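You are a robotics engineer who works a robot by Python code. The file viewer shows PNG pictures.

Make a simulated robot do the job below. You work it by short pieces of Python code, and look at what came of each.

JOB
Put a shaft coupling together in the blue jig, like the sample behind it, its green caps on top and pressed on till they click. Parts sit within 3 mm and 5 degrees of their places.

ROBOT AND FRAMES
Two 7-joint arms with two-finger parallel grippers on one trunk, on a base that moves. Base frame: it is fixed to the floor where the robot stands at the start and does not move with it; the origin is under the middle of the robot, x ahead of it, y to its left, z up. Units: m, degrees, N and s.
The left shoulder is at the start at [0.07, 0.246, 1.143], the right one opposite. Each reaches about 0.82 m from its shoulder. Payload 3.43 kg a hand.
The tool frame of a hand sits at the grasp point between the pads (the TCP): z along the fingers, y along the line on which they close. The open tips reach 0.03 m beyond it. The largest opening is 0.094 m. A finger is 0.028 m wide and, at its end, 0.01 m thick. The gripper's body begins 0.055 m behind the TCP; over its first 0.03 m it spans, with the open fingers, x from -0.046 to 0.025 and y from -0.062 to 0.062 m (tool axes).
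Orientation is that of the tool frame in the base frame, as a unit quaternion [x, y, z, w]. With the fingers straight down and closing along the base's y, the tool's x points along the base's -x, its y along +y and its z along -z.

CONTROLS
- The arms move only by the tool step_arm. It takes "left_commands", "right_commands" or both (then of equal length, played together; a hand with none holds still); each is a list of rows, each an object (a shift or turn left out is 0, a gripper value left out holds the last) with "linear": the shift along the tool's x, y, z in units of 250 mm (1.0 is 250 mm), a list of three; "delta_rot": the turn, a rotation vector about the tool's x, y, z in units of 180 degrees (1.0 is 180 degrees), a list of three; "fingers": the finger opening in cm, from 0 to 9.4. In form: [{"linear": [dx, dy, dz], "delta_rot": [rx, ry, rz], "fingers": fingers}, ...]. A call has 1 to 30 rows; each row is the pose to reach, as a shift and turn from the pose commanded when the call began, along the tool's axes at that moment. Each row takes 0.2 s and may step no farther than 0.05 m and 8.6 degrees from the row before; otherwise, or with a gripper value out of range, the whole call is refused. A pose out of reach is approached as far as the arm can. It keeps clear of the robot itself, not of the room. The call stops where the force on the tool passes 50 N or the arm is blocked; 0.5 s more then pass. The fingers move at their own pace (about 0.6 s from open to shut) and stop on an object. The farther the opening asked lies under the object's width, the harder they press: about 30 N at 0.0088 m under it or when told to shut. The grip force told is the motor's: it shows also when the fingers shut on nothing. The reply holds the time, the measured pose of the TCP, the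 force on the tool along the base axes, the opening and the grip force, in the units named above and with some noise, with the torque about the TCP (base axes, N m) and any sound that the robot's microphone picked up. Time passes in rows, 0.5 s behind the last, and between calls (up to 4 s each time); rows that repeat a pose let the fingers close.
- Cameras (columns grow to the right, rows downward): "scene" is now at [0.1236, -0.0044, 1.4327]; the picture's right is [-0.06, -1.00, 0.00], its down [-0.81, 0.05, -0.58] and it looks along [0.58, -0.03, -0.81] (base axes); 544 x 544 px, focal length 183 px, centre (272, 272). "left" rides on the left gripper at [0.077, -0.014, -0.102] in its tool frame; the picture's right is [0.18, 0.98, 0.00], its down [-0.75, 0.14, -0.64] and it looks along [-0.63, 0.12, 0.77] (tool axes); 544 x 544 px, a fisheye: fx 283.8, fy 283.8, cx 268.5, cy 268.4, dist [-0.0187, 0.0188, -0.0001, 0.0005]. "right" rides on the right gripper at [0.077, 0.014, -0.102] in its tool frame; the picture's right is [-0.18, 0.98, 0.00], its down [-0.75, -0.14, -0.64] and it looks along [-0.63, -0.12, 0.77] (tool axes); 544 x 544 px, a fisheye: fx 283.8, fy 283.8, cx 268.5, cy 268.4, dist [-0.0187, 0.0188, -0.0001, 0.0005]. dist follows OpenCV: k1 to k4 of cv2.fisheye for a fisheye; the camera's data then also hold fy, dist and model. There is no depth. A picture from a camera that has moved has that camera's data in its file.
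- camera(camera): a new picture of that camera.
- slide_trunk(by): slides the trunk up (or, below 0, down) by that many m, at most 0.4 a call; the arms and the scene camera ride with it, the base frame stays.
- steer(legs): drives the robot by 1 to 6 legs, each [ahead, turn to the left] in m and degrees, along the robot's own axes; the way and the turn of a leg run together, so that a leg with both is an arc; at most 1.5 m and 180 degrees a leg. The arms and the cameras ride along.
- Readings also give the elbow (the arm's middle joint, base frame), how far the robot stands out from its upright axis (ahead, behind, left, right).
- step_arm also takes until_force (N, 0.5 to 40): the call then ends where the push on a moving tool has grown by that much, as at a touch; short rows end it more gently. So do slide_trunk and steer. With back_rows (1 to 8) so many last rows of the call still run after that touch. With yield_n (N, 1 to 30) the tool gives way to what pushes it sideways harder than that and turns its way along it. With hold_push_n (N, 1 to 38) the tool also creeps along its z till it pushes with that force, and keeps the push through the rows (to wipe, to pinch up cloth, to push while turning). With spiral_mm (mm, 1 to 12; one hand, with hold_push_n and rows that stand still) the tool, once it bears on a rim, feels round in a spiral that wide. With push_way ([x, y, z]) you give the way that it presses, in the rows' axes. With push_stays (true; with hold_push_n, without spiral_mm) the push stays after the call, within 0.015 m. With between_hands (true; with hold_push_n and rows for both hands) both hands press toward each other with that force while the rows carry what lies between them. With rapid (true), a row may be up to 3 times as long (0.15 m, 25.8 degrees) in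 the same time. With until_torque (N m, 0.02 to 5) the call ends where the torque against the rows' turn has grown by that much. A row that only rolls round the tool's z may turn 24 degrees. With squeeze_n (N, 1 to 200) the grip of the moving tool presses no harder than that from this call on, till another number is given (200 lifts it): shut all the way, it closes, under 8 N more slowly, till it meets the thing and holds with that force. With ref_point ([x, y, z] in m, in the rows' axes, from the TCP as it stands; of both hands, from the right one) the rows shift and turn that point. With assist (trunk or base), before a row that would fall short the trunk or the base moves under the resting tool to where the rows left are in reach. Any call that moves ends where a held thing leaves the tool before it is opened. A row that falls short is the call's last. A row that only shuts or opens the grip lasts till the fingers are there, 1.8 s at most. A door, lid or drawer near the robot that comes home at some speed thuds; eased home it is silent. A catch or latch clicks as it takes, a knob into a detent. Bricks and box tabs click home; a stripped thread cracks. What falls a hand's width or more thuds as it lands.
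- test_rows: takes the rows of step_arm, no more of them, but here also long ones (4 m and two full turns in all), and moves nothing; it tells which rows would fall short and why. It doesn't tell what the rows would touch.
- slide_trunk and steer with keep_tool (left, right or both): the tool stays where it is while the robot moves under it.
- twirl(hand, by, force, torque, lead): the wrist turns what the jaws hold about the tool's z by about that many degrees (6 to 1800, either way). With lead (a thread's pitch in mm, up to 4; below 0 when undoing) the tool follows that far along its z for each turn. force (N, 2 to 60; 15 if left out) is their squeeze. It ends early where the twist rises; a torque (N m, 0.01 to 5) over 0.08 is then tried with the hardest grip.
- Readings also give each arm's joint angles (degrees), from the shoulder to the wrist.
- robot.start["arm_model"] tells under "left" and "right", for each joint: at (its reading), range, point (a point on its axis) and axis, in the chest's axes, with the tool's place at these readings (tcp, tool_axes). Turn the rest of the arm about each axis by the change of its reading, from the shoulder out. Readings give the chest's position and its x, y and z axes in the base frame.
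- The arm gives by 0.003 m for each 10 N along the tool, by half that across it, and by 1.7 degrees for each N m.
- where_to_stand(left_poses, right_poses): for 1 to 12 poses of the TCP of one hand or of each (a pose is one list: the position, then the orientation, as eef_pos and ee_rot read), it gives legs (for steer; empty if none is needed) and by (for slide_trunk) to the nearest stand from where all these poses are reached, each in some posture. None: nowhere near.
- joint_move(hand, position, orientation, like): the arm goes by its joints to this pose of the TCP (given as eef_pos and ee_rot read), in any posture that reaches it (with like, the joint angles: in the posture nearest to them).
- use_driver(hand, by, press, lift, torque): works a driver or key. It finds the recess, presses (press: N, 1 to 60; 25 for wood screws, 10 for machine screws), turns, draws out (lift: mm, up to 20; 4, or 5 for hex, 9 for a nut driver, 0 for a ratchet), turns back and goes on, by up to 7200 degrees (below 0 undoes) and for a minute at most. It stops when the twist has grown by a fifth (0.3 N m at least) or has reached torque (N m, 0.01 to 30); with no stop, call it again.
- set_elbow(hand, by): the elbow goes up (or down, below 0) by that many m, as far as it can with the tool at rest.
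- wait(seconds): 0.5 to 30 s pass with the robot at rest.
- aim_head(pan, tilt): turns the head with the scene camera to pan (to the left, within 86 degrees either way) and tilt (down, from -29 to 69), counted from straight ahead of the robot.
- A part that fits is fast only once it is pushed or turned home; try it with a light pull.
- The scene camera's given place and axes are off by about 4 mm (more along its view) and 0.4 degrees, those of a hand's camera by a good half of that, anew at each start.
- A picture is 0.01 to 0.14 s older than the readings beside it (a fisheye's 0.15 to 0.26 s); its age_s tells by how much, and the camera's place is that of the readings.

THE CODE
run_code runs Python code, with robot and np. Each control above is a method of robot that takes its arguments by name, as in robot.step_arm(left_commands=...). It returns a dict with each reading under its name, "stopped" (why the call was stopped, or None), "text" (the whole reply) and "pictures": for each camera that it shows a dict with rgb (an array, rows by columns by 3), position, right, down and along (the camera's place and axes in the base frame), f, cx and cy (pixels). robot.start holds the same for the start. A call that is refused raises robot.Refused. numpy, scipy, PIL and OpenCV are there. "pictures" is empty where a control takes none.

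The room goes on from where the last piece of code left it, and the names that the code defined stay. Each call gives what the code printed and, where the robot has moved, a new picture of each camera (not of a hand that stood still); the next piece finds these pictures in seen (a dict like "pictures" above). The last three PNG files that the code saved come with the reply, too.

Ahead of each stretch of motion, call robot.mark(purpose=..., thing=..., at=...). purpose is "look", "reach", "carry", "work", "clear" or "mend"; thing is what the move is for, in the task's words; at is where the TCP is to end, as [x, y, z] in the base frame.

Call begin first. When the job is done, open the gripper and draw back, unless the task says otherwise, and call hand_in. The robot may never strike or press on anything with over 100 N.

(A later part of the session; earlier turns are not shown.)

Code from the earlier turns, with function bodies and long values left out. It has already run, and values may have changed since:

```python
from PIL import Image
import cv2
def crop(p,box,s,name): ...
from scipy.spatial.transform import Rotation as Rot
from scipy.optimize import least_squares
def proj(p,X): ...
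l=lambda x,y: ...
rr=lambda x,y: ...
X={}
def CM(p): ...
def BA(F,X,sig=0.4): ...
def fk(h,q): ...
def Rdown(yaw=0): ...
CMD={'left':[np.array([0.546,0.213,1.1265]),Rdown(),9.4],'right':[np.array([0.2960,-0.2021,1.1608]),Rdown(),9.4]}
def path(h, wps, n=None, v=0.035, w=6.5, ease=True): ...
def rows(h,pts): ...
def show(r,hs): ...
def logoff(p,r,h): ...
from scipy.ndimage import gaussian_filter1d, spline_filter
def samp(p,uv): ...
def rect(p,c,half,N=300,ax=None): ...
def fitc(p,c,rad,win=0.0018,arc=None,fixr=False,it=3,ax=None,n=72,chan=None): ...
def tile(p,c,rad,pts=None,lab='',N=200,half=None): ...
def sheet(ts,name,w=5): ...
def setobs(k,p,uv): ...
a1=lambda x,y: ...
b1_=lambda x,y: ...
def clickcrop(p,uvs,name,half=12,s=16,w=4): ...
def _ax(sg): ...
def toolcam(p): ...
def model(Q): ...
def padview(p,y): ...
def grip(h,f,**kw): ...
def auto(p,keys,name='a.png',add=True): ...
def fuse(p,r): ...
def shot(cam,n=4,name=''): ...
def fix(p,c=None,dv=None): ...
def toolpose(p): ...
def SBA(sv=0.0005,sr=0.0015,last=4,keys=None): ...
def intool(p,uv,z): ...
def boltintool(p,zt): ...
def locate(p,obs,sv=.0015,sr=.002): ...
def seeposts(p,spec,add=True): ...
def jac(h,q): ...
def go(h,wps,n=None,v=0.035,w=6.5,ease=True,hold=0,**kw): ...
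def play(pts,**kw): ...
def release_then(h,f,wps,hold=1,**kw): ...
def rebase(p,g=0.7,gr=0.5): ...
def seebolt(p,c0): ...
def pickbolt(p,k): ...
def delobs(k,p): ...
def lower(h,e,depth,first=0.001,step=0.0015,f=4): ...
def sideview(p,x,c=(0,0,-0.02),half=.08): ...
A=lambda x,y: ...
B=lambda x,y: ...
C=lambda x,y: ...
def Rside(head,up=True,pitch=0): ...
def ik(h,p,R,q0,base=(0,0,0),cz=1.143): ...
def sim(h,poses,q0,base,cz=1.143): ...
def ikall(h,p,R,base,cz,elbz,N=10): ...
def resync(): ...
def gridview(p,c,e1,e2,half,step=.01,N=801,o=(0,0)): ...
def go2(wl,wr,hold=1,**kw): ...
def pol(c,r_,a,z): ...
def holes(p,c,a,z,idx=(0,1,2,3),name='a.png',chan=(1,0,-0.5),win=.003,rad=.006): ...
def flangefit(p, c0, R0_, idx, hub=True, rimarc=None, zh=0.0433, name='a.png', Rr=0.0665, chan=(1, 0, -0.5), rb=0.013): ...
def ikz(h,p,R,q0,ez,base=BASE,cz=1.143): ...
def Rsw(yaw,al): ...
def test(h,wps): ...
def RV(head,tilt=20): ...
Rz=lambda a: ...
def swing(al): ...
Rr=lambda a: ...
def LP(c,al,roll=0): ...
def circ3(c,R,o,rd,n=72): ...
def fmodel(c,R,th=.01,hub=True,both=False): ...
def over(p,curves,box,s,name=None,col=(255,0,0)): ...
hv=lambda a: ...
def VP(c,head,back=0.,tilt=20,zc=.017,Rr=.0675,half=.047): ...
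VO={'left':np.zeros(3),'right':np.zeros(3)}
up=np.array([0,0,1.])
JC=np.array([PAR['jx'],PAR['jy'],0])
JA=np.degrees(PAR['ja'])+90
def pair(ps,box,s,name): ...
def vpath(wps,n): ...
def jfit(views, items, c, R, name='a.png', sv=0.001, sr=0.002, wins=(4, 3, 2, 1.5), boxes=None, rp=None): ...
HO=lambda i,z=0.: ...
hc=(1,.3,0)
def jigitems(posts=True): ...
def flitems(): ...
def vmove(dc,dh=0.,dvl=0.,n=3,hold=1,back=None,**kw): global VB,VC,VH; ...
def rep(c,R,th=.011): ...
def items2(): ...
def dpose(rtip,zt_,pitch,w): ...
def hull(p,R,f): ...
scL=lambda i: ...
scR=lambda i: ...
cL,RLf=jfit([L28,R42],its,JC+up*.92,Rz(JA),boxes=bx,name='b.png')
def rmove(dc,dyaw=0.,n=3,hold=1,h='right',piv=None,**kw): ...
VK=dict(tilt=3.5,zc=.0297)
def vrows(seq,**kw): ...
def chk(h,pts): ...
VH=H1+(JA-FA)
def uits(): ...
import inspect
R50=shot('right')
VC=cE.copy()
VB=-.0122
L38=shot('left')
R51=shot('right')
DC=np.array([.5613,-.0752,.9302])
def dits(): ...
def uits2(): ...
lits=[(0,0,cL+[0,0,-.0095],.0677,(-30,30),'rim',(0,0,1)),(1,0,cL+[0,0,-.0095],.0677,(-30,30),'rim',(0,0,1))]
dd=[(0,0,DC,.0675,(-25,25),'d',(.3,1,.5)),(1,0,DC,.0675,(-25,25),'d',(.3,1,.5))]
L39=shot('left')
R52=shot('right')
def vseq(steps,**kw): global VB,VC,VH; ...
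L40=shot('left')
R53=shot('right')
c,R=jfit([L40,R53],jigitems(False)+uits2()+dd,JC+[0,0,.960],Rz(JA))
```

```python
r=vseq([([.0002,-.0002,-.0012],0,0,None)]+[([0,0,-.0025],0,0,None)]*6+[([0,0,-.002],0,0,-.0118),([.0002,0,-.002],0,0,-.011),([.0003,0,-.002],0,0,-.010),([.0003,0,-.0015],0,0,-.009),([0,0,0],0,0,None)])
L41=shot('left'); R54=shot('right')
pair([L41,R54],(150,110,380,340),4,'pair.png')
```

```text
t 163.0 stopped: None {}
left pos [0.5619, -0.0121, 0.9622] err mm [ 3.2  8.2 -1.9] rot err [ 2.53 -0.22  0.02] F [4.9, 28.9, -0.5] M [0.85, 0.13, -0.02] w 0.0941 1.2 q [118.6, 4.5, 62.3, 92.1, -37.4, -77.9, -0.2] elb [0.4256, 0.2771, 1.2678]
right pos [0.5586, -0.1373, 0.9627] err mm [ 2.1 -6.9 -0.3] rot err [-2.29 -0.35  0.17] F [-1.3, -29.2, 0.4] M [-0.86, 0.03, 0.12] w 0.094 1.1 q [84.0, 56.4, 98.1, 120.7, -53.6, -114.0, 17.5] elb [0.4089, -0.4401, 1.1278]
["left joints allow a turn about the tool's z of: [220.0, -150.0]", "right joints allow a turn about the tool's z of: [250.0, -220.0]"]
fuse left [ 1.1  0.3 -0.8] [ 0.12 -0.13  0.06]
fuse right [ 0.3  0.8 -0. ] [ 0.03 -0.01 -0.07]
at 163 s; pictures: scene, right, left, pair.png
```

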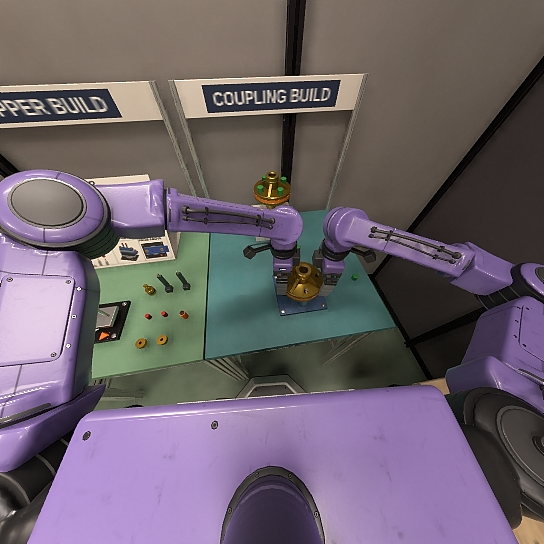

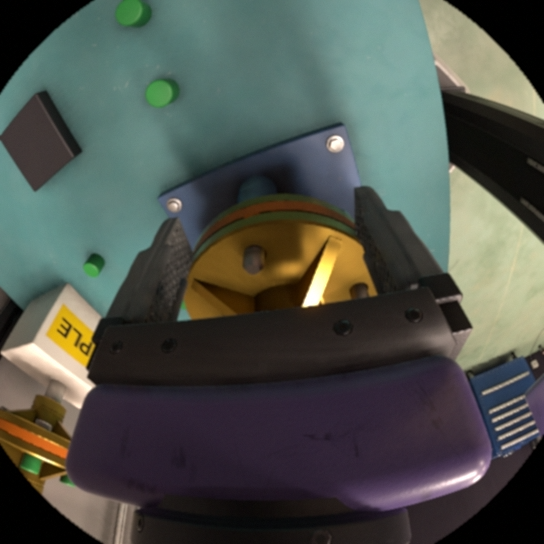

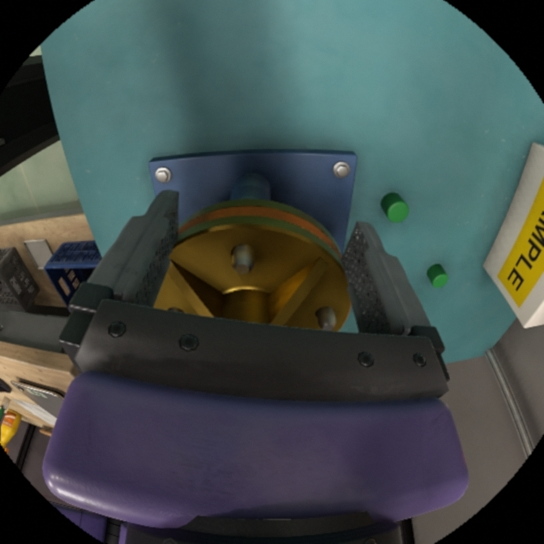

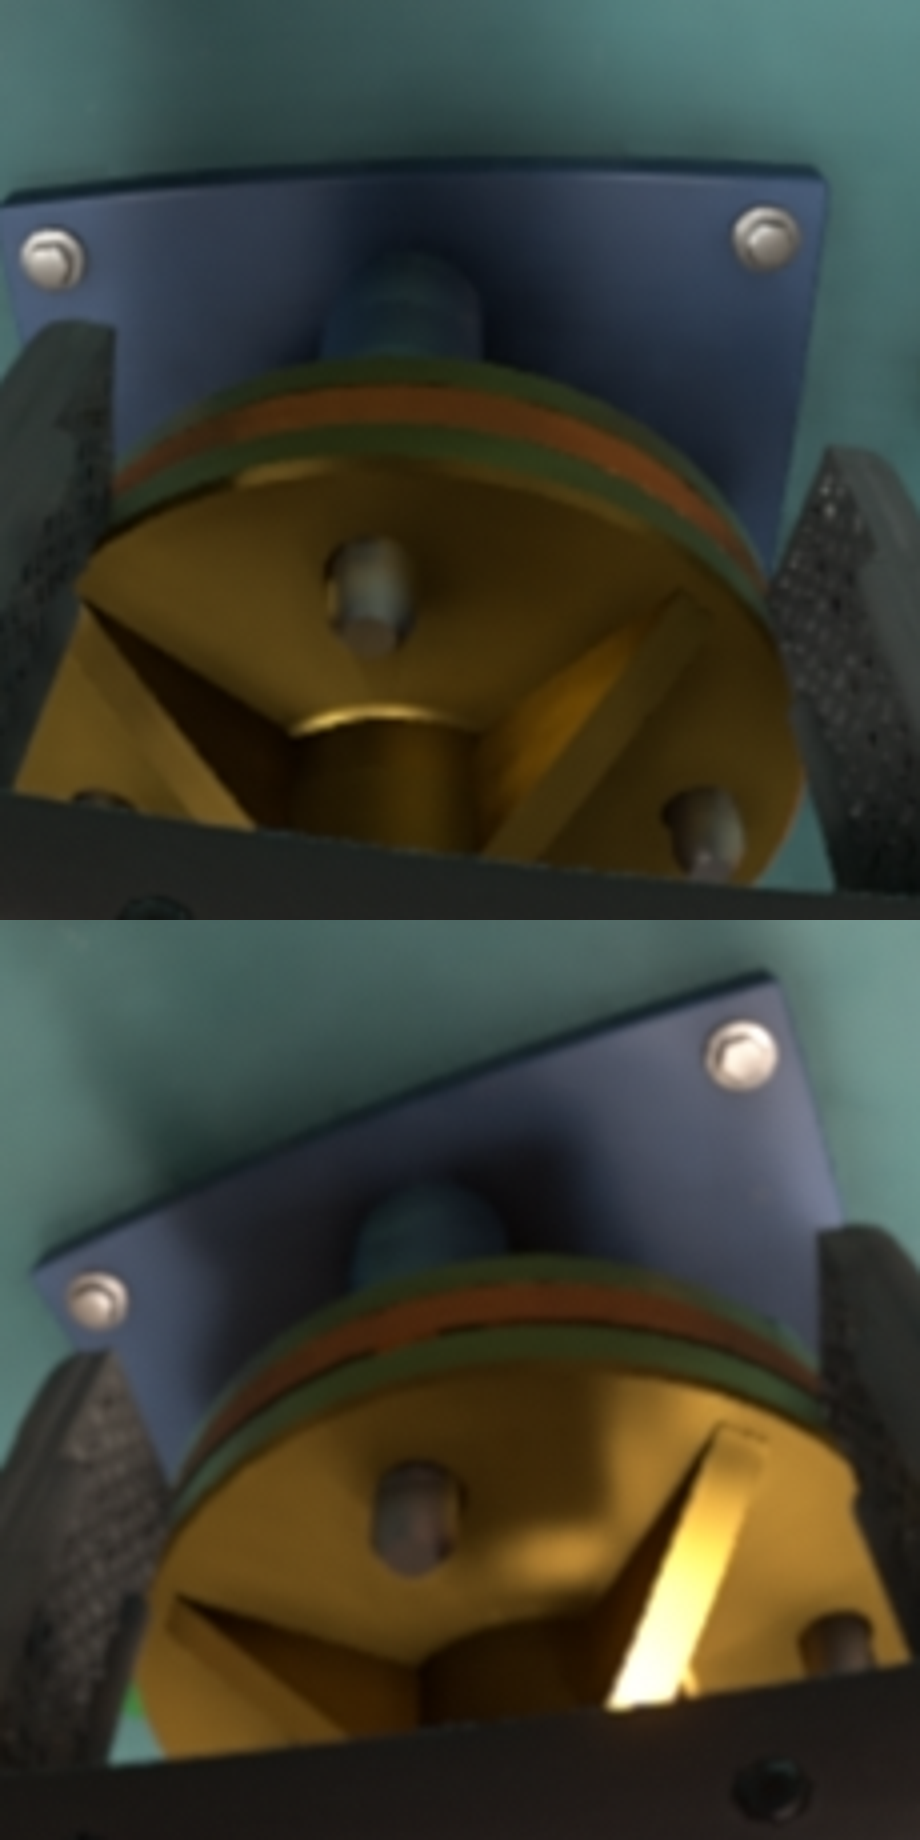

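```python
its=[(0,1,HO(0),.0061,(-80,80),'h',hc),(0,1,HO(3),.0061,(-80,80),'h',hc),(1,1,HO(2),.0061,(-80,80),'h',hc),(1,1,HO(1),.0061,(-80,80),'h',hc)]+uits2()[4:]
cU,RU=jfit([L41,R54],jigitems(False)+its,JC+[0,0,.941],Rz(JA),wins=(2.5,2,1.5),rp=.003); rep(cU,RU)
```

```text
left dv [ 1.    0.39 -1.22] [ 0.15 -0.02 -0.12]
right dv [ 1.33 -0.12 -1.39] [-0.15 -0.12  0.08]
dr {'h': 0.25, 'rim': 0.73, 'sc': 0.12}
body c [561.15 -75.01 940.33] sd [0.12 0.13 0.2 ] normal deg [ 0.09 -0.05] ang 100.44 sd [0.16 0.12 0.1 ]
[[-0.7, -0.4, 21.5], [-0.9, -0.4, 21.5], [-0.9, -0.5, 21.4], [-0.8, -0.6, 21.4]]
at 163 s; pictures: a.png
```

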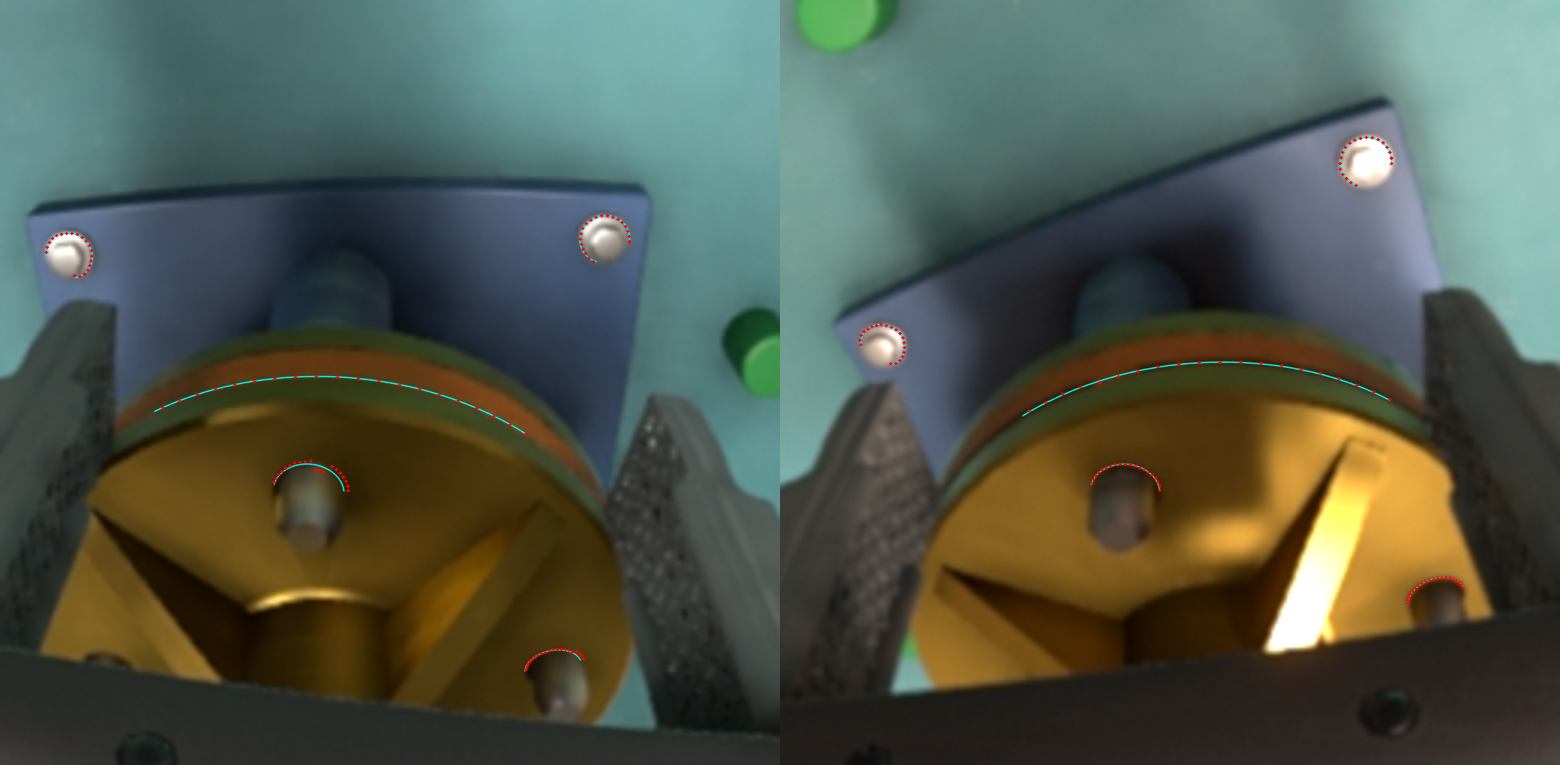

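```python
from scipy.spatial import ConvexHull
def cylsil(q,c,r,h,R=np.eye(3),ch=.001,n=64):
    th=np.linspace(0,2*np.pi,90,endpoint=False); U=np.c_[np.cos(th),np.sin(th),0*th]
    P=np.r_[U*r,U*r+[0,0,h-ch],U*(r-ch)+[0,0,h]]@R.T+c
    u=proj(q,P); H=u[ConvexHull(u).vertices]; H=np.r_[H,H[:1]]; s=np.r_[0,np.cumsum(np.linalg.norm(np.diff(H,axis=0),axis=1))]
    t=np.linspace(0,s[-1],n,endpoint=False); pts=np.c_[np.interp(t,s,H[:,0]),np.interp(t,s,H[:,1])]
    tg=np.roll(pts,-1,0)-np.roll(pts,1,0); nn=np.c_[tg[:,1],-tg[:,0]]; nn/=np.linalg.norm(nn,axis=1)[:,None]; nn*=np.sign(((pts-pts.mean(0))*nn).sum(1))[:,None]
    return pts,nn,ConvexHull(u).equations
def capedges(p,q,c,r,h,R=np.eye(3),win=3,chan=(.3,-.3,1)):
    u,nn,_=cylsil(q,c,r,h,R); d=np.linspace(-win,win,int(win*20)+1); I=samp(p,u[:,None]+nn[:,None]*d[None,:,None])
    G=gaussian_filter1d(I@np.array(chan,float),3,axis=1,order=1,mode='nearest'); j=(G*np.exp(-.5*(d/win)**2)).argmax(1)
    return u+nn*d[j][:,None],G[np.arange(len(j)),j]
def capim(p,u,e=None,half=30,s=5,g=1.3):
    m=np.round(u.mean(0)).astype(int); box=(m[0]-half,m[1]-half,m[0]+half,m[1]+half)
    im=np.array(Image.fromarray(np.clip(p['f32']*g,0,255).astype(np.uint8)).crop(box).resize((2*half*s,2*half*s),Image.BICUBIC))
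    cv2.polylines(im,[(((u+.5-box[:2])*s-.5)*8).astype(np.int32)],True,(255,255,0),1,cv2.LINE_AA,3)
    if e is not None:
        for x in ((e+.5-box[:2])*s-.5): cv2.circle(im,(int(x[0]*8),int(x[1]*8)),8,(255,0,0),-1,cv2.LINE_AA,3)
    return im
def capfit(ps,c,r=.01,h=.017,z0=.8495,free=True,wins=(4,2.5,2)):
    v=np.array([c[0],c[1],r,h]); Q=[fix(p) for p in ps]
    for win in wins:
        E=[capedges(p,q,np.r_[v[:2],z0],v[2],v[3],win=win)[0] for p,q in zip(ps,Q)]
        def res(v):
            o=[(v[2:]-[r,h])/(.01 if free else 1e-5)]
            for q,e in zip(Q,E):
                eq=cylsil(q,np.r_[v[:2],z0],v[2],v[3])[2]; o.append((e@eq[:,:2].T+eq[:,2]).max(1)/.4)
            return np.concatenate(o)
        v=least_squares(res,v,loss='cauchy',x_scale=1e-3,diff_step=1e-5).x
    return v,[capim(p,cylsil(q,np.r_[v[:2],z0],v[2],v[3])[0],e) for p,q,e in zip(ps,Q,E)]
T=[]
for k,ps in [('cap1',[R52]),('cap1',[R54]),('cap4',[R52]),('cap4',[R51]),('cap2',[L39]),('cap2',[L41]),('cap2',[R50]),('cap2',[L41,R50]),('cap3',[L41,R54]),('cap3',[L39,R52])]:
    v,t=capfit(ps,X[k]); print(k,np.round(v*1000,1)); T+=t
sheet(T,'caps.png',5)
```

```text
cap1 [ 621.2 -219.    10.6   16.6]
cap1 [ 620.9 -218.8   10.5   16.8]
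cap4 [ 625.  -285.9   10.5   16.8]
cap4 [ 624.8 -285.9   10.5   16.7]
cap2 [674.7 -18.1  10.3  17.5]
cap2 [674.4 -18.1  10.3  17.7]
cap2 [673.5 -18.4  10.4  18.4]
cap2 [673.7 -18.1  10.1  19.4]
cap3 [765.4 -83.9  10.1  17.4]
cap3 [765.6 -84.   10.2  17.3]
at 163 s; pictures: caps.png
```

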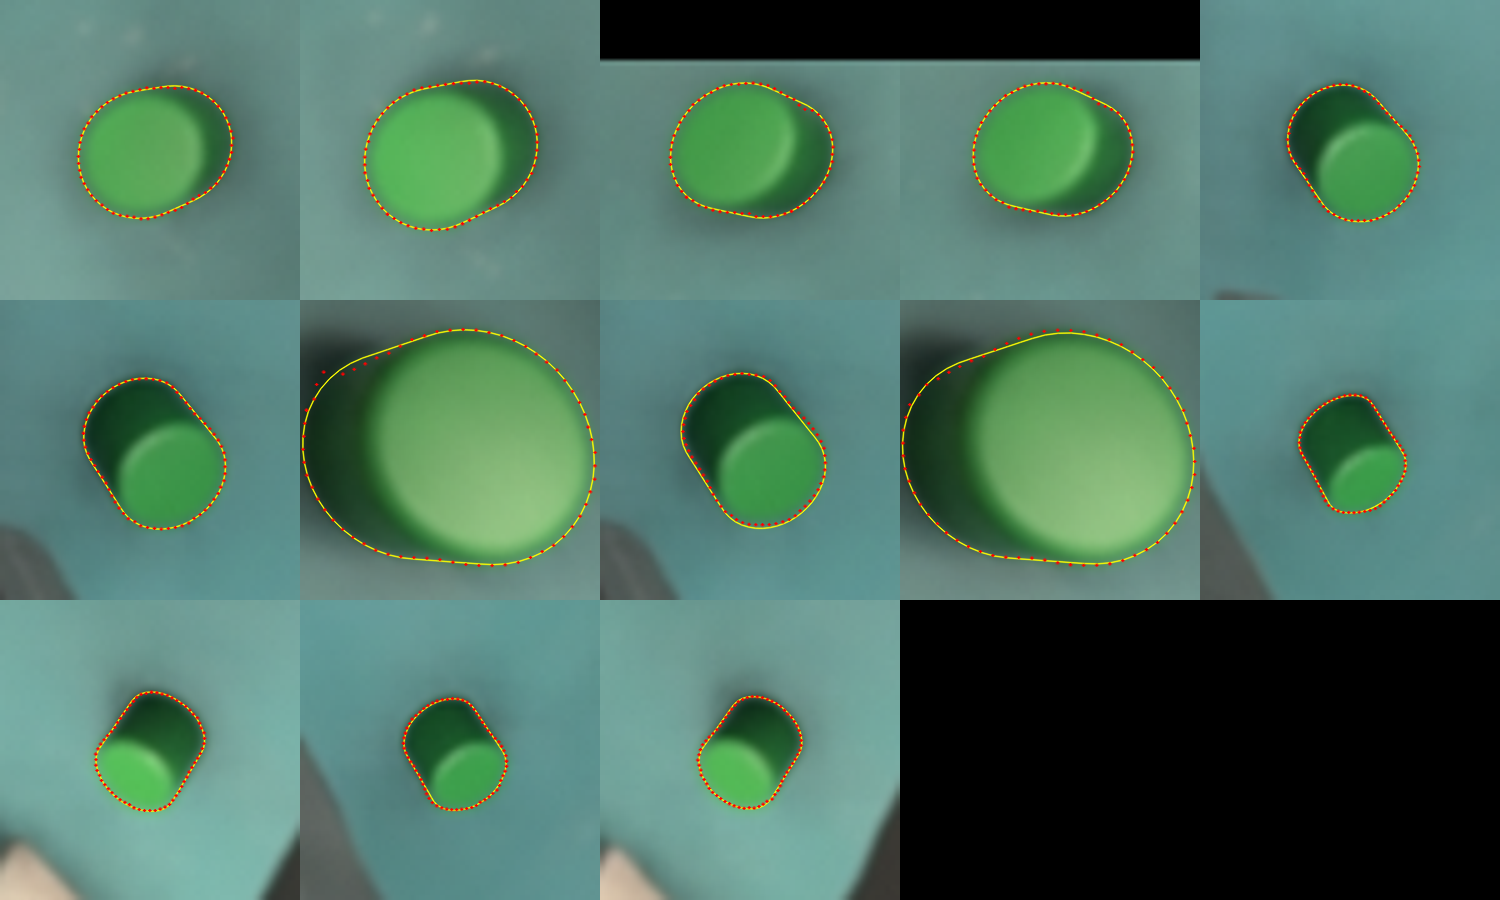

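```python
CAP={'cap1':np.array([.6210,-.2189,.8495]),'cap4':np.array([.6249,-.2859,.8495]),'cap2':np.array([.6744,-.0181,.8495]),'cap3':np.array([.7655,-.0840,.8495])}
for h in ('left','right'): print(robot.start[h+'_eef_pos'],np.round(Rot.from_quat(robot.start[h+'_ee_rot']).as_matrix(),2), robot.start[h+'_joint angles'])
print([j['range'] for j in robot.start['arm_model']['right']['joints']] if 'joints' in robot.start['arm_model']['right'] else robot.start['arm_model']['right'])
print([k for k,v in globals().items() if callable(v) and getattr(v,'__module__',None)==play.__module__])
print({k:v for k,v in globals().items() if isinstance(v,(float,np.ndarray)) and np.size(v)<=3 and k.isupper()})
```

```text
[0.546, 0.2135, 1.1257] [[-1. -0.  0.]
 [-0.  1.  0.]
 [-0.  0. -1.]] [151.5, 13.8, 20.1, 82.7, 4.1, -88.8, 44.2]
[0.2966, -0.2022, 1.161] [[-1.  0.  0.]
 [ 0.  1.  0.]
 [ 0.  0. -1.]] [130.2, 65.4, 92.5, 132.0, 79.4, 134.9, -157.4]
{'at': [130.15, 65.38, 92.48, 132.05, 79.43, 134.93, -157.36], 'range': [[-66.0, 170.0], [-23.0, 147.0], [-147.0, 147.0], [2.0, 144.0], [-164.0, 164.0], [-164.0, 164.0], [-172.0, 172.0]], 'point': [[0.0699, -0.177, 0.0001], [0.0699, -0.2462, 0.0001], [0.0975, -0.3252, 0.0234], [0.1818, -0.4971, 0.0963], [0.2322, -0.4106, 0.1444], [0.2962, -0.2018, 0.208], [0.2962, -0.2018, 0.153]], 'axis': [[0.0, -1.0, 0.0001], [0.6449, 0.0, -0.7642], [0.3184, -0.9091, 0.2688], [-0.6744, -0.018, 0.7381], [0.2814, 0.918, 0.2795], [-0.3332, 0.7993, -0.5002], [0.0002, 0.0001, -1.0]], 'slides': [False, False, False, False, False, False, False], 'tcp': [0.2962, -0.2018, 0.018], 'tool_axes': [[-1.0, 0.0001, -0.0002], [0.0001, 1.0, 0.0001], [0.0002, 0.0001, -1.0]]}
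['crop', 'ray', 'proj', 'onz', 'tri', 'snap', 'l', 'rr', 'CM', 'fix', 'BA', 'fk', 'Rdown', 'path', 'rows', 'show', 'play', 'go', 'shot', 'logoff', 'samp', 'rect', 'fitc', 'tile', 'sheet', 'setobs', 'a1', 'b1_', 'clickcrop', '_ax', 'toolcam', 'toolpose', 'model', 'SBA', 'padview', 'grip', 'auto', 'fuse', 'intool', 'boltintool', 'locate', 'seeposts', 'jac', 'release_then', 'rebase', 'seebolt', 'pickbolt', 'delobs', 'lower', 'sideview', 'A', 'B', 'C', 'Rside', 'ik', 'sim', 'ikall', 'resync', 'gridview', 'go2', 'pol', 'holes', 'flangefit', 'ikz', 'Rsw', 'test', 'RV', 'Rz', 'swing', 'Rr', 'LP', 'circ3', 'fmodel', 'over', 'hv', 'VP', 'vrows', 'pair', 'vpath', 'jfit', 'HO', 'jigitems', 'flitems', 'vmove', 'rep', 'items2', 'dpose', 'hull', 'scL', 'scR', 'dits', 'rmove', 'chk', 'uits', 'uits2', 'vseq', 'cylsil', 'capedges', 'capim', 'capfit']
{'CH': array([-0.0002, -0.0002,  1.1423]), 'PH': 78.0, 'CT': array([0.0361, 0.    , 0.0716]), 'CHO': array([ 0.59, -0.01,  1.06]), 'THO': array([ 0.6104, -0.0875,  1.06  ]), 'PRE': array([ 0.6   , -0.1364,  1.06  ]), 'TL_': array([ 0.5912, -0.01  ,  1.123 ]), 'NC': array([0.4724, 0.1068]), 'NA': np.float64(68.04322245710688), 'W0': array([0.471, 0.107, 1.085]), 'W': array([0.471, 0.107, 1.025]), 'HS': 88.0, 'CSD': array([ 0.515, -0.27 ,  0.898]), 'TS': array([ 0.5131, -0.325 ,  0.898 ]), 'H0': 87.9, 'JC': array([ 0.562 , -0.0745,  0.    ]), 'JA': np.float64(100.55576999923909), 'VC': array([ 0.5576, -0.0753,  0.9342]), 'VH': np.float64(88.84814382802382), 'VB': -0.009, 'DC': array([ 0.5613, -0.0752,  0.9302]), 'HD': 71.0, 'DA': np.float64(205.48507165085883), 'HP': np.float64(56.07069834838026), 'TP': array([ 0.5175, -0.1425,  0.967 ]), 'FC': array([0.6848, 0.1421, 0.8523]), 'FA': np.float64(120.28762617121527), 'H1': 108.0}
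at 163 s; pictures: none, as the robot has not moved
```

```python
rel=vrows([(VC+[.001,0,0],VH,b) for b in (-.005,.001,.009)],**VK)
c0={h:list(CMD[h]) for h in rel}
for h in rel: CMD[h]=list(rel[h][-1])
YR=100.5; g1=CAP['cap1']+up*.061
pl=path('left',[(CMD['left'][0]+[0,.03,.008],None,None),([.52,.22,1.08],Rdown(290),None)],14)
pr=path('right',[(CMD['right'][0]+[.004,-.026,0],None,None),(CAP['cap1']+[-.006,.003,.082],Rdown(YR),3.6),(g1,None,None)],12); pr+=[pr[-1]]*2
for h in rel: CMD[h]=c0[h]
PT={'left':rel['left']+pl,'right':rel['right']+pr}
print([chk(h,PT[h]) for h in PT])
for p,R,f in PT['right']: print(np.round(p,4),round(f,1))
r=robot.test_rows(**{h+'_commands':rows(h,p) for h,p in PT.items()}); print(r['text'])
assert 'every row' in r['text']
robot.mark(purpose='clear',thing='upper flange',at=np.round(rel['right'][-1][0],4).tolist())
r=play(rel)
robot.mark(purpose='reach',thing='green cap',at=np.round(CAP['cap1']+up*.035,4).tolist())
r=play({'left':pl,'right':pr}); R55=shot('right')
```

```text
[(np.float64(0.023668111653769232), np.float64(2.1790951377394565)), (np.float64(0.015331400602625122), np.float64(2.0841211457657027))]
[ 0.5574 -0.1344  0.963 ] 9.4
[ 0.5573 -0.1404  0.963 ] 9.4
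[ 0.5571 -0.1484  0.963 ] 9.4
[ 0.5572 -0.1513  0.963 ] 9.4
[ 0.558 -0.16   0.963] 9.4
[ 0.5604 -0.1719  0.963 ] 9.4
[ 0.5648 -0.1815  0.9622] 8.7
[ 0.5735 -0.1906  0.9592] 7.7
[ 0.5848 -0.199   0.9541] 6.7
[ 0.5966 -0.2062  0.9476] 5.7
[ 0.6072 -0.2119  0.9402] 4.7
[ 0.6146 -0.2157  0.9322] 3.7
[ 0.6186 -0.2179  0.9219] 3.6
[ 0.6205 -0.2187  0.9134] 3.6
[ 0.621  -0.2189  0.9105] 3.6
[ 0.621  -0.2189  0.9105] 3.6
[ 0.621  -0.2189  0.9105] 3.6
every row is in reach
t 164.3 stopped: None {}
left pos [0.5615, -0.0043, 0.9628] err mm [ 1.5 -2.  -1.3] rot err [ 0.1  -0.04  0.02] F [0.1, -0.3, -0.6] M [0.02, 0.02, 0.0] w 0.0938 0.1 q [117.7, 8.0, 63.1, 94.8, -39.7, -76.1, -0.8] elb [0.427, 0.2935, 1.2675]
right pos [0.558, -0.1467, 0.9626] err mm [ 0.9  1.7 -0.4] rot err [-0.18 -0.21  0.17] F [0.2, -0.3, 0.5] M [0.02, 0.03, 0.02] w 0.0936 0.1 q [82.9, 59.5, 99.1, 121.8, -54.3, -111.2, 14.1] elb [0.3987, -0.4528, 1.1281]
["left joints allow a turn about the tool's z of: [220.0, -160.0]", "right joints allow a turn about the tool's z of: [170.0, -210.0]"]
t 167.8 stopped: None {}
left pos [0.5196, 0.2189, 1.0785] err mm [-0.4 -1.1 -1.5] rot err [0.07 0.09 0.2 ] F [0.7, -0.6, 0.0] M [-0.01, 0.02, 0.01] w 0.0938 0.0 q [145.0, 45.3, 50.9, 116.6, -26.7, -95.8, 9.1] elb [0.2857, 0.4586, 1.3114]
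right pos [0.6202, -0.2185, 0.9111] err mm [-0.8  0.4  0.6] rot err [-0.09  0.07  0.21] F [0.2, 0.5, -0.4] M [-0.01, -0.02, 0.01] w 0.0373 0.0 q [73.7, 61.1, 102.2, 107.9, -62.3, -110.2, -14.1] elb [0.3898, -0.4595, 1.104]
["left joints allow a turn about the tool's z of: [240.0, -200.0]", "right joints allow a turn about the tool's z of: [190.0, -160.0]"]
fuse right [-1.4 -0.9  0.3] [-0.03 -0.03 -0.06]
at 168 s; pictures: scene, right, left
```

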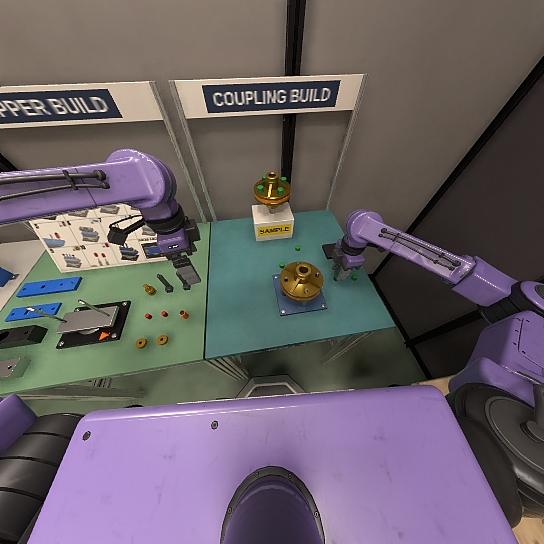

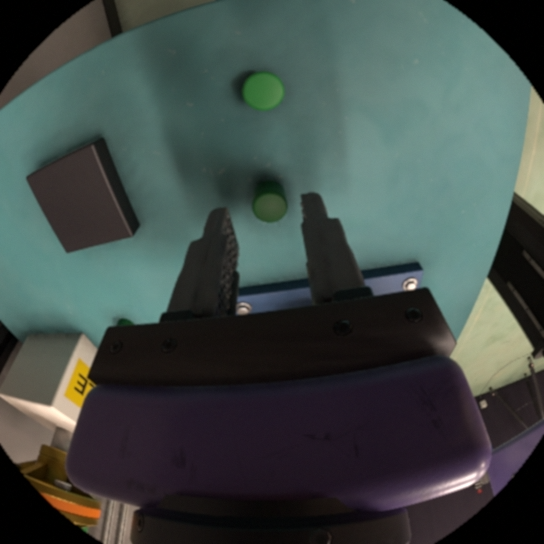

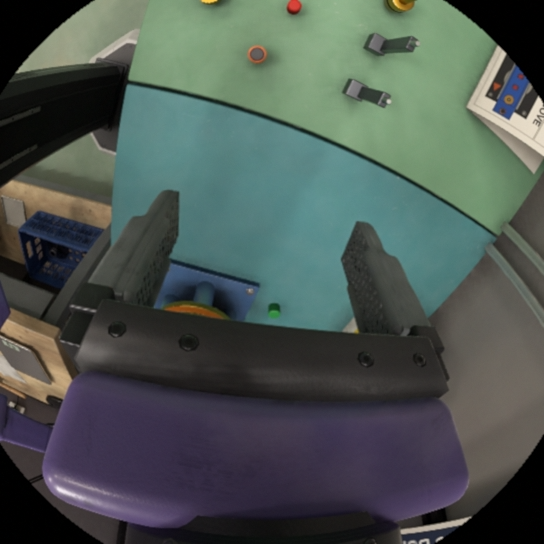

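```python
T=[]
for k in ('cap1','cap4'):
    v,t=capfit([R55],CAP[k],r=.0103,h=.0172); print(k,np.round(v*1000,1),np.round((v[:2]-CAP[k][:2])*1000,1)); T+=t
print(toolpose(R55)[0])
obs={}
for k in ('sc2',):
    c,rd,pts=fitc(R55,X[k],.0064,chan=(-1,0,0),fixr=True,win=.003); print(k,(c-X[k])*1000); T.append(tile(R55,c,rd,pts,k,N=300))
sheet(T,'caps.png',5)
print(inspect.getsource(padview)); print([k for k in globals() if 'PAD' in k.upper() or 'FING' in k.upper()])
```

```text
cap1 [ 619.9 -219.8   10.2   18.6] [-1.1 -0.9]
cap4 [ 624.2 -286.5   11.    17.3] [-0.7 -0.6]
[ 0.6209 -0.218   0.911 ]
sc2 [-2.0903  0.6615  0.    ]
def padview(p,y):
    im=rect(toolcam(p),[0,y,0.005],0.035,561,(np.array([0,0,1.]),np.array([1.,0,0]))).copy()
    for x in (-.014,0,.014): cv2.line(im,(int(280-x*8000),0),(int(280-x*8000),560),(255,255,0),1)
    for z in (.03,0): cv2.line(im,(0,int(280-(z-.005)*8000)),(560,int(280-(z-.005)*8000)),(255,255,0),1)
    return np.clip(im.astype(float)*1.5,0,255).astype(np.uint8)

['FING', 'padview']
at 168 s; pictures: caps.png
```

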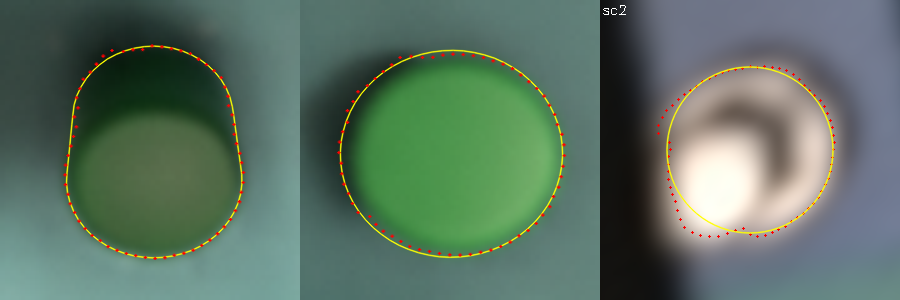

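```python
def takecap(dxy,z=.8845,f=2.9):
    p,R,_=CMD['right']; g=np.array([p[0]+dxy[0],p[1]+dxy[1],z])
    pts=path('right',[(g,R,f)],4); pts+=[(g,R,f),(g,R,0.)]
    r=play({'right':pts}); q=shot('right'); return q
R56=takecap([-.0008,-.0012])
crop(R56,(200,150,340,290),6,'a.png')
```

```text
t 169.6 stopped: None {}
right pos [0.6223, -0.2178, 0.884] err mm [ 2.1  2.3 -0.5] rot err [-0.01  0.16  0.21] F [-0.3, -0.2, -0.2] M [-0.02, 0.02, 0.0] w 0.0196 29.8 q [71.4, 60.7, 100.8, 106.9, -66.5, -106.0, -16.6] elb [0.387, -0.4587, 1.096]
["right joints allow a turn about the tool's z of: [190.0, -160.0]"]
fuse right [ 1.   1.  -0.4] [-0.04 -0.03 -0.06]
at 170 s; pictures: scene, right, a.png
```

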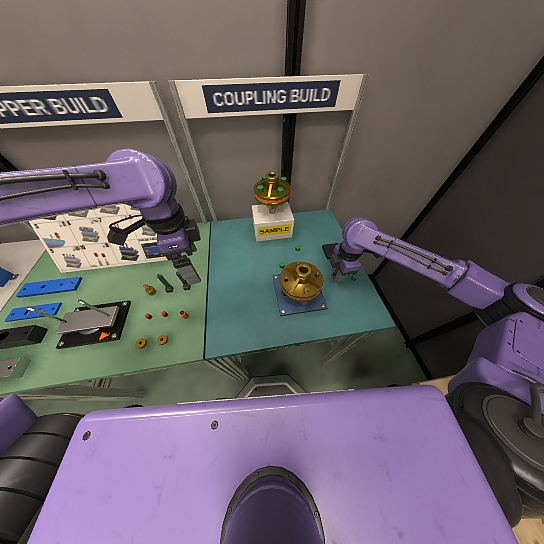

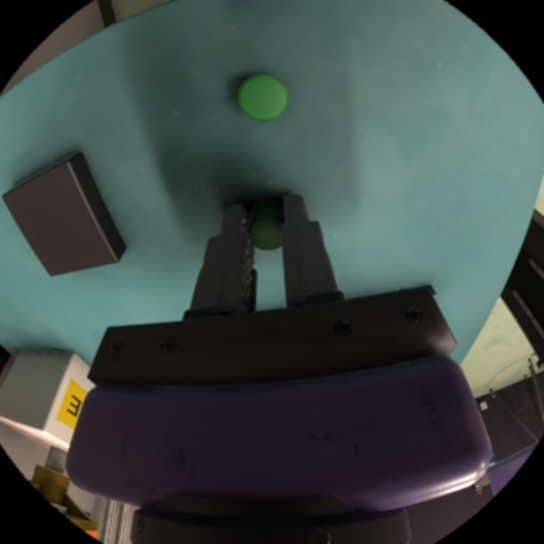

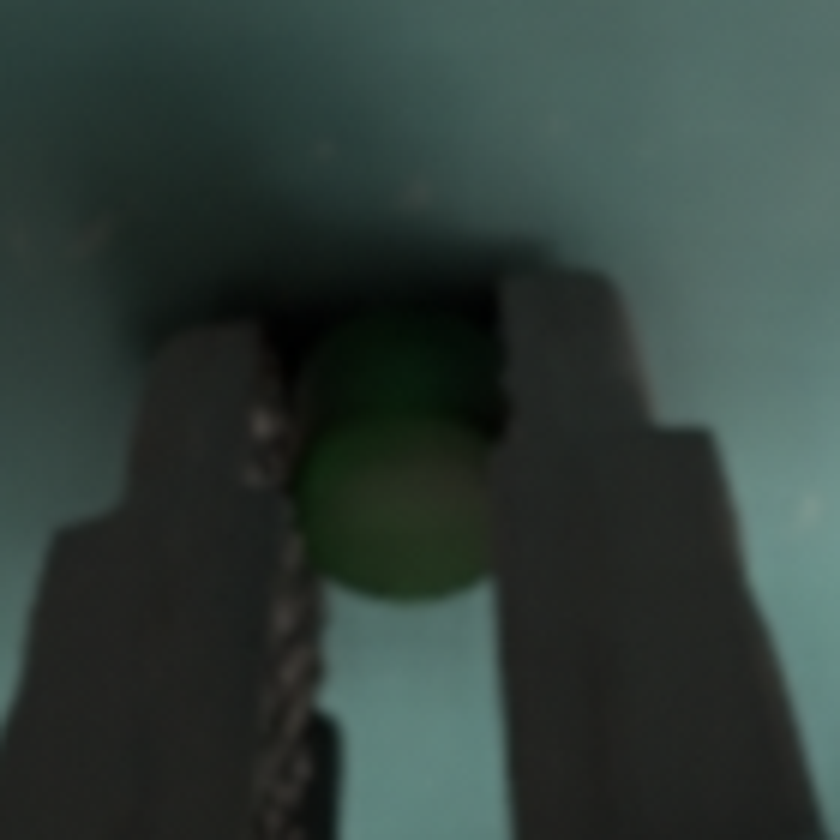

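```python
def capintool(p,zt):
    t=toolcam(p); c,rd,pts=fitc(t,[0,0,zt+.0007],.0098,arc=(125,235),chan=(0,0,1),fixr=True,win=.003); return c,tile(t,c,rd,pts,N=400)
zt=toolpose(R56)[0][2]-.867
ct,im=capintool(R56,zt); print(zt,ct*1000); sheet([im],'b.png')
BT={k:np.r_[X[k][:2]+[-.0005,-.0004],.953] for k in ('pLeft','pNear','pRight','pFar')}
def carrycap(k,yaw,ct,via=(),hov=.026,n=None):
    p,R,f=CMD['right']; R1=Rdown(yaw); g=BT[k]-R1@[ct[0],0,0]+up*(.035+hov)
    robot.mark(purpose='carry',thing='green cap',at=np.round(g-up*(hov+.012),4).tolist())
    pts=path('right',list(via)+[(g,R1,None)],n,v=.03); pts+=[pts[-1]]*2
    print(chk('right',pts)); t=robot.test_rows(right_commands=rows('right',pts))['text']; assert 'every row' in t,t
    play({'right':pts}); return shot('right')
p=CMD['right'][0]
R57=carrycap('pRight',YR,ct,via=[(p+[-.002,.004,.05],None,None),([.592,-.164,1.018],None,None)])
```

```text
0.017220828967922208 [-0.4785 -0.4067 17.9208]
(np.float64(0.029547719560854443), np.float64(1.5769626701970072e-14))
t 172.1 stopped: None {}
right pos [0.5705, -0.1247, 1.0135] err mm [-0.2 -0.2 -0.5] rot err [0.   0.   0.21] F [-0.2, -0.6, 0.5] M [-0.01, -0.03, 0.02] w 0.0196 29.7 q [90.4, 51.3, 99.5, 115.6, -43.2, -122.4, 11.3] elb [0.4267, -0.4222, 1.1523]
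["right joints allow a turn about the tool's z of: [250.0, -210.0]"]
fuse right [-2.6 -0.8 -0.4] [-0.04 -0.06  0.21]
at 172 s; pictures: scene, right, b.png
```

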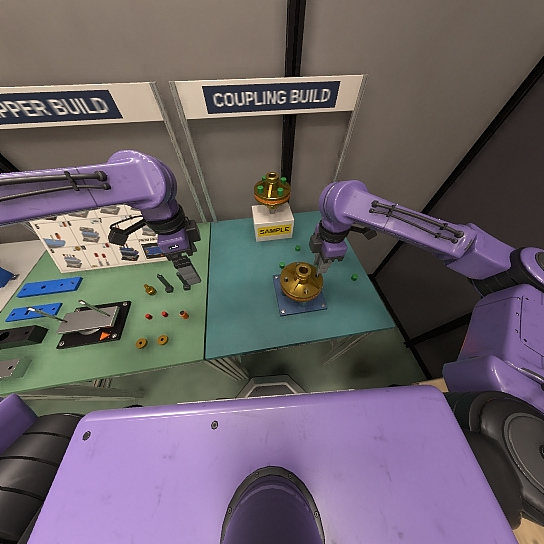

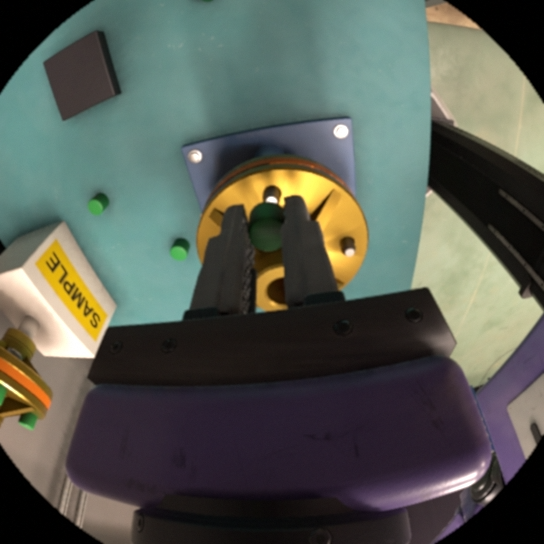

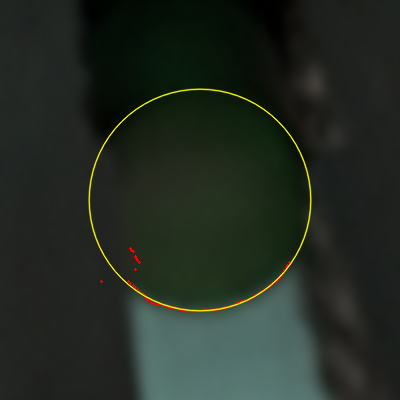

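```python
def circ(c,r,R=np.eye(3),n=60):
    th=np.linspace(0,2*np.pi,n); return np.array(c)+np.c_[r*np.cos(th),r*np.sin(th),0*th]@R.T
def draw(p,curves,box,s=7,name='a.png',g=1.2):
    q=fix(p); im=np.array(Image.fromarray(np.clip(p['f32']*g,0,255).astype(np.uint8)).crop(box).resize(((box[2]-box[0])*s,(box[3]-box[1])*s),Image.BICUBIC))
    for P,col in curves: cv2.polylines(im,[(((proj(q,P)+.5-box[:2])*s-.5)*8).astype(np.int32)],False,col,1,cv2.LINE_AA,3)
    Image.fromarray(im).save(name)
def seejig(p,scs,caps=()):
    for it in range(2):
        obs={}
        for k in scs:
            d=fix(p)['position']-X[k]; a=np.degrees(np.arctan2(d[1],d[0]))
            c,rd,pts=fitc(p,X[k],.0065,arc=(a-130,a+130),chan=(-1,0,0),fixr=True,win=.003 if it==0 else .0015); obs[k]=proj(fix(p),c)
        for k in caps:
            X[k]=CAP[k]+up*.0087; v,t=capfit([p],CAP[k],r=.0102,h=.0174,free=False); obs[k]=proj(fix(p),np.r_[v[:2],X[k][2]])
        locate(p,obs)
def capover(p,k,ct,box=(180,140,380,290),tips=True):
    t,R=toolpose(p); b=t+R@[ct[0],0,ct[2]+.0167]; print('tool',np.round(t,4),'z axis deg',np.round(np.degrees(R[:2,2]),2),'cap bottom - tip mm',np.round((b-BT[k])*1000,2))
    cv=[(circ(cU,.0665),(0,255,255)),(circ(b,.01),(255,0,255)),(circ(b+up*.0167,.0098),(255,0,255))]
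    if tips:
        for j in BT: cv+=[(circ(BT[j],.003),(255,0,0)),(circ(BT[j]-up*.0127,.005),(0,128,255))]
    draw(p,cv,box); return b-BT[k]
seejig(R57,['sc2','sc4'],['cap2','cap3']); e=capover(R57,'pRight',ct)
```

```text
locate dv [ 1.2  -2.12 -0.34] [-0.03 -0.05  0.08] res px [-0.1 -0.  -0.1 -0.1  0.3  0.1 -0.   0.1]
locate dv [ 1.19 -2.14 -0.32] [-0.03 -0.05  0.09] res px [-0.1 -0.  -0.1 -0.1  0.3  0.1 -0.   0.1]
tool [ 0.573  -0.1265  1.0133] z axis deg [ 0.02 -0.01] cap bottom - tip mm [ 2.29 -2.   25.7 ]
at 172 s; pictures: a.png
```

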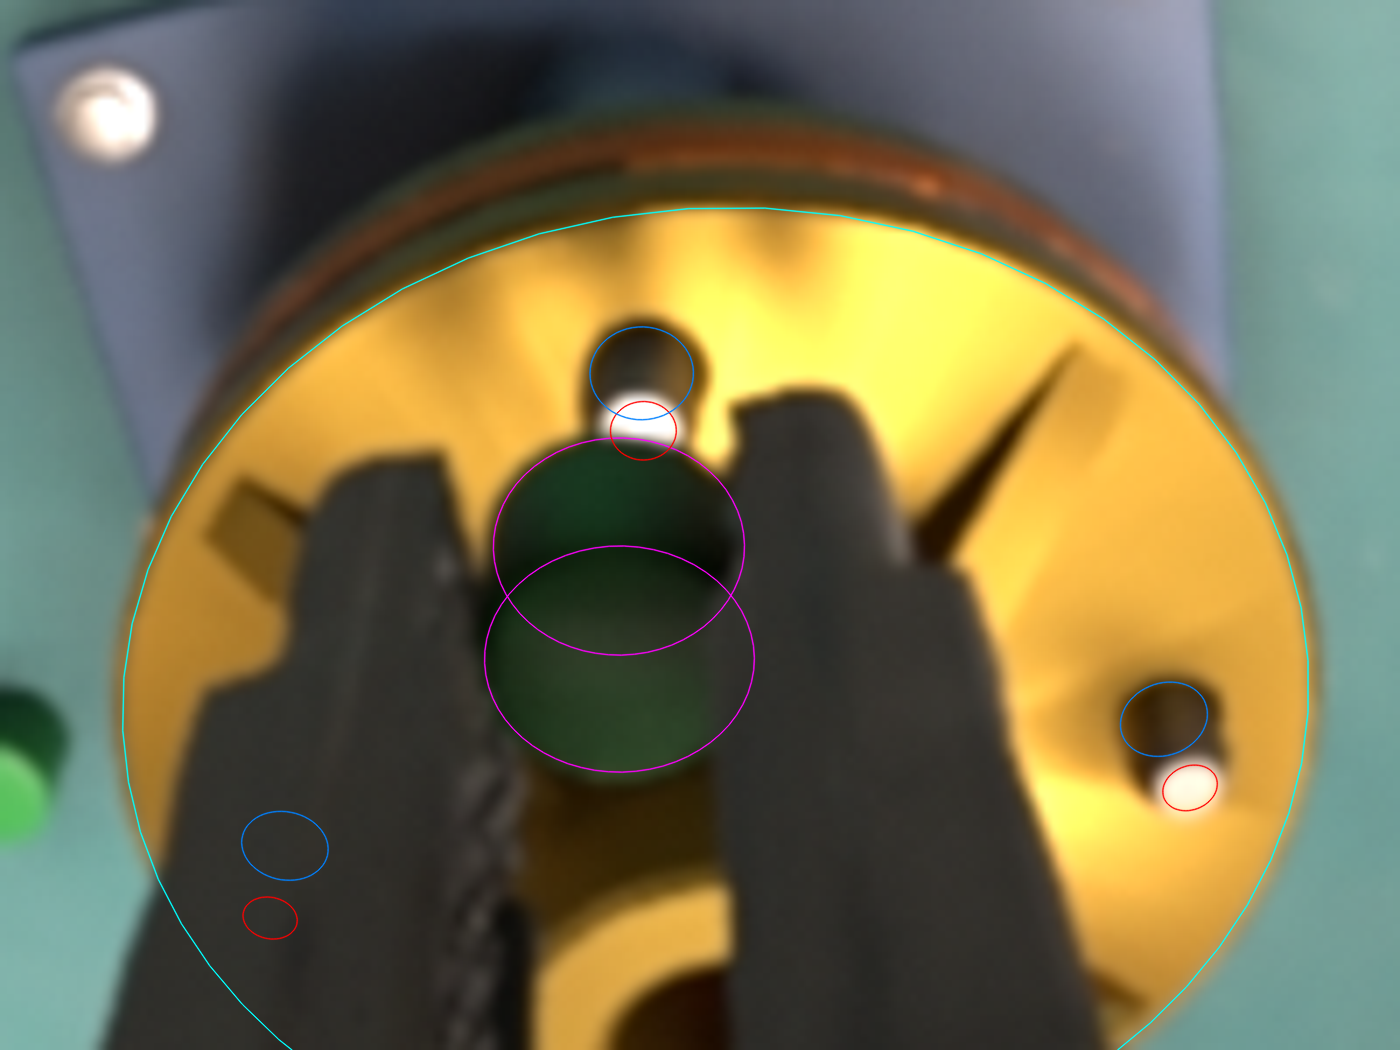

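```python
R58=shot('right'); print(np.abs(R58['f32']-R57['f32']).mean(), R58.get('age_s'))
seejig(R58,['sc2','sc4'],['cap2','cap3']); e=capover(R58,'pRight',ct)
```

```text
fuse right [-2.6 -0.8 -0.4] [-0.04 -0.06  0.21]
1.7911944 0.191
locate dv [ 1.22 -2.12 -0.32] [-0.03 -0.05  0.08] res px [-0.1 -0.  -0.1 -0.2  0.3  0.1 -0.   0.1]
locate dv [ 1.21 -2.14 -0.32] [-0.03 -0.05  0.08] res px [-0.1 -0.  -0.1 -0.2  0.3  0.  -0.   0.1]
tool [ 0.573  -0.1265  1.0133] z axis deg [ 0.02 -0.01] cap bottom - tip mm [ 2.31 -2.   25.69]
at 172 s; pictures: a.png
```

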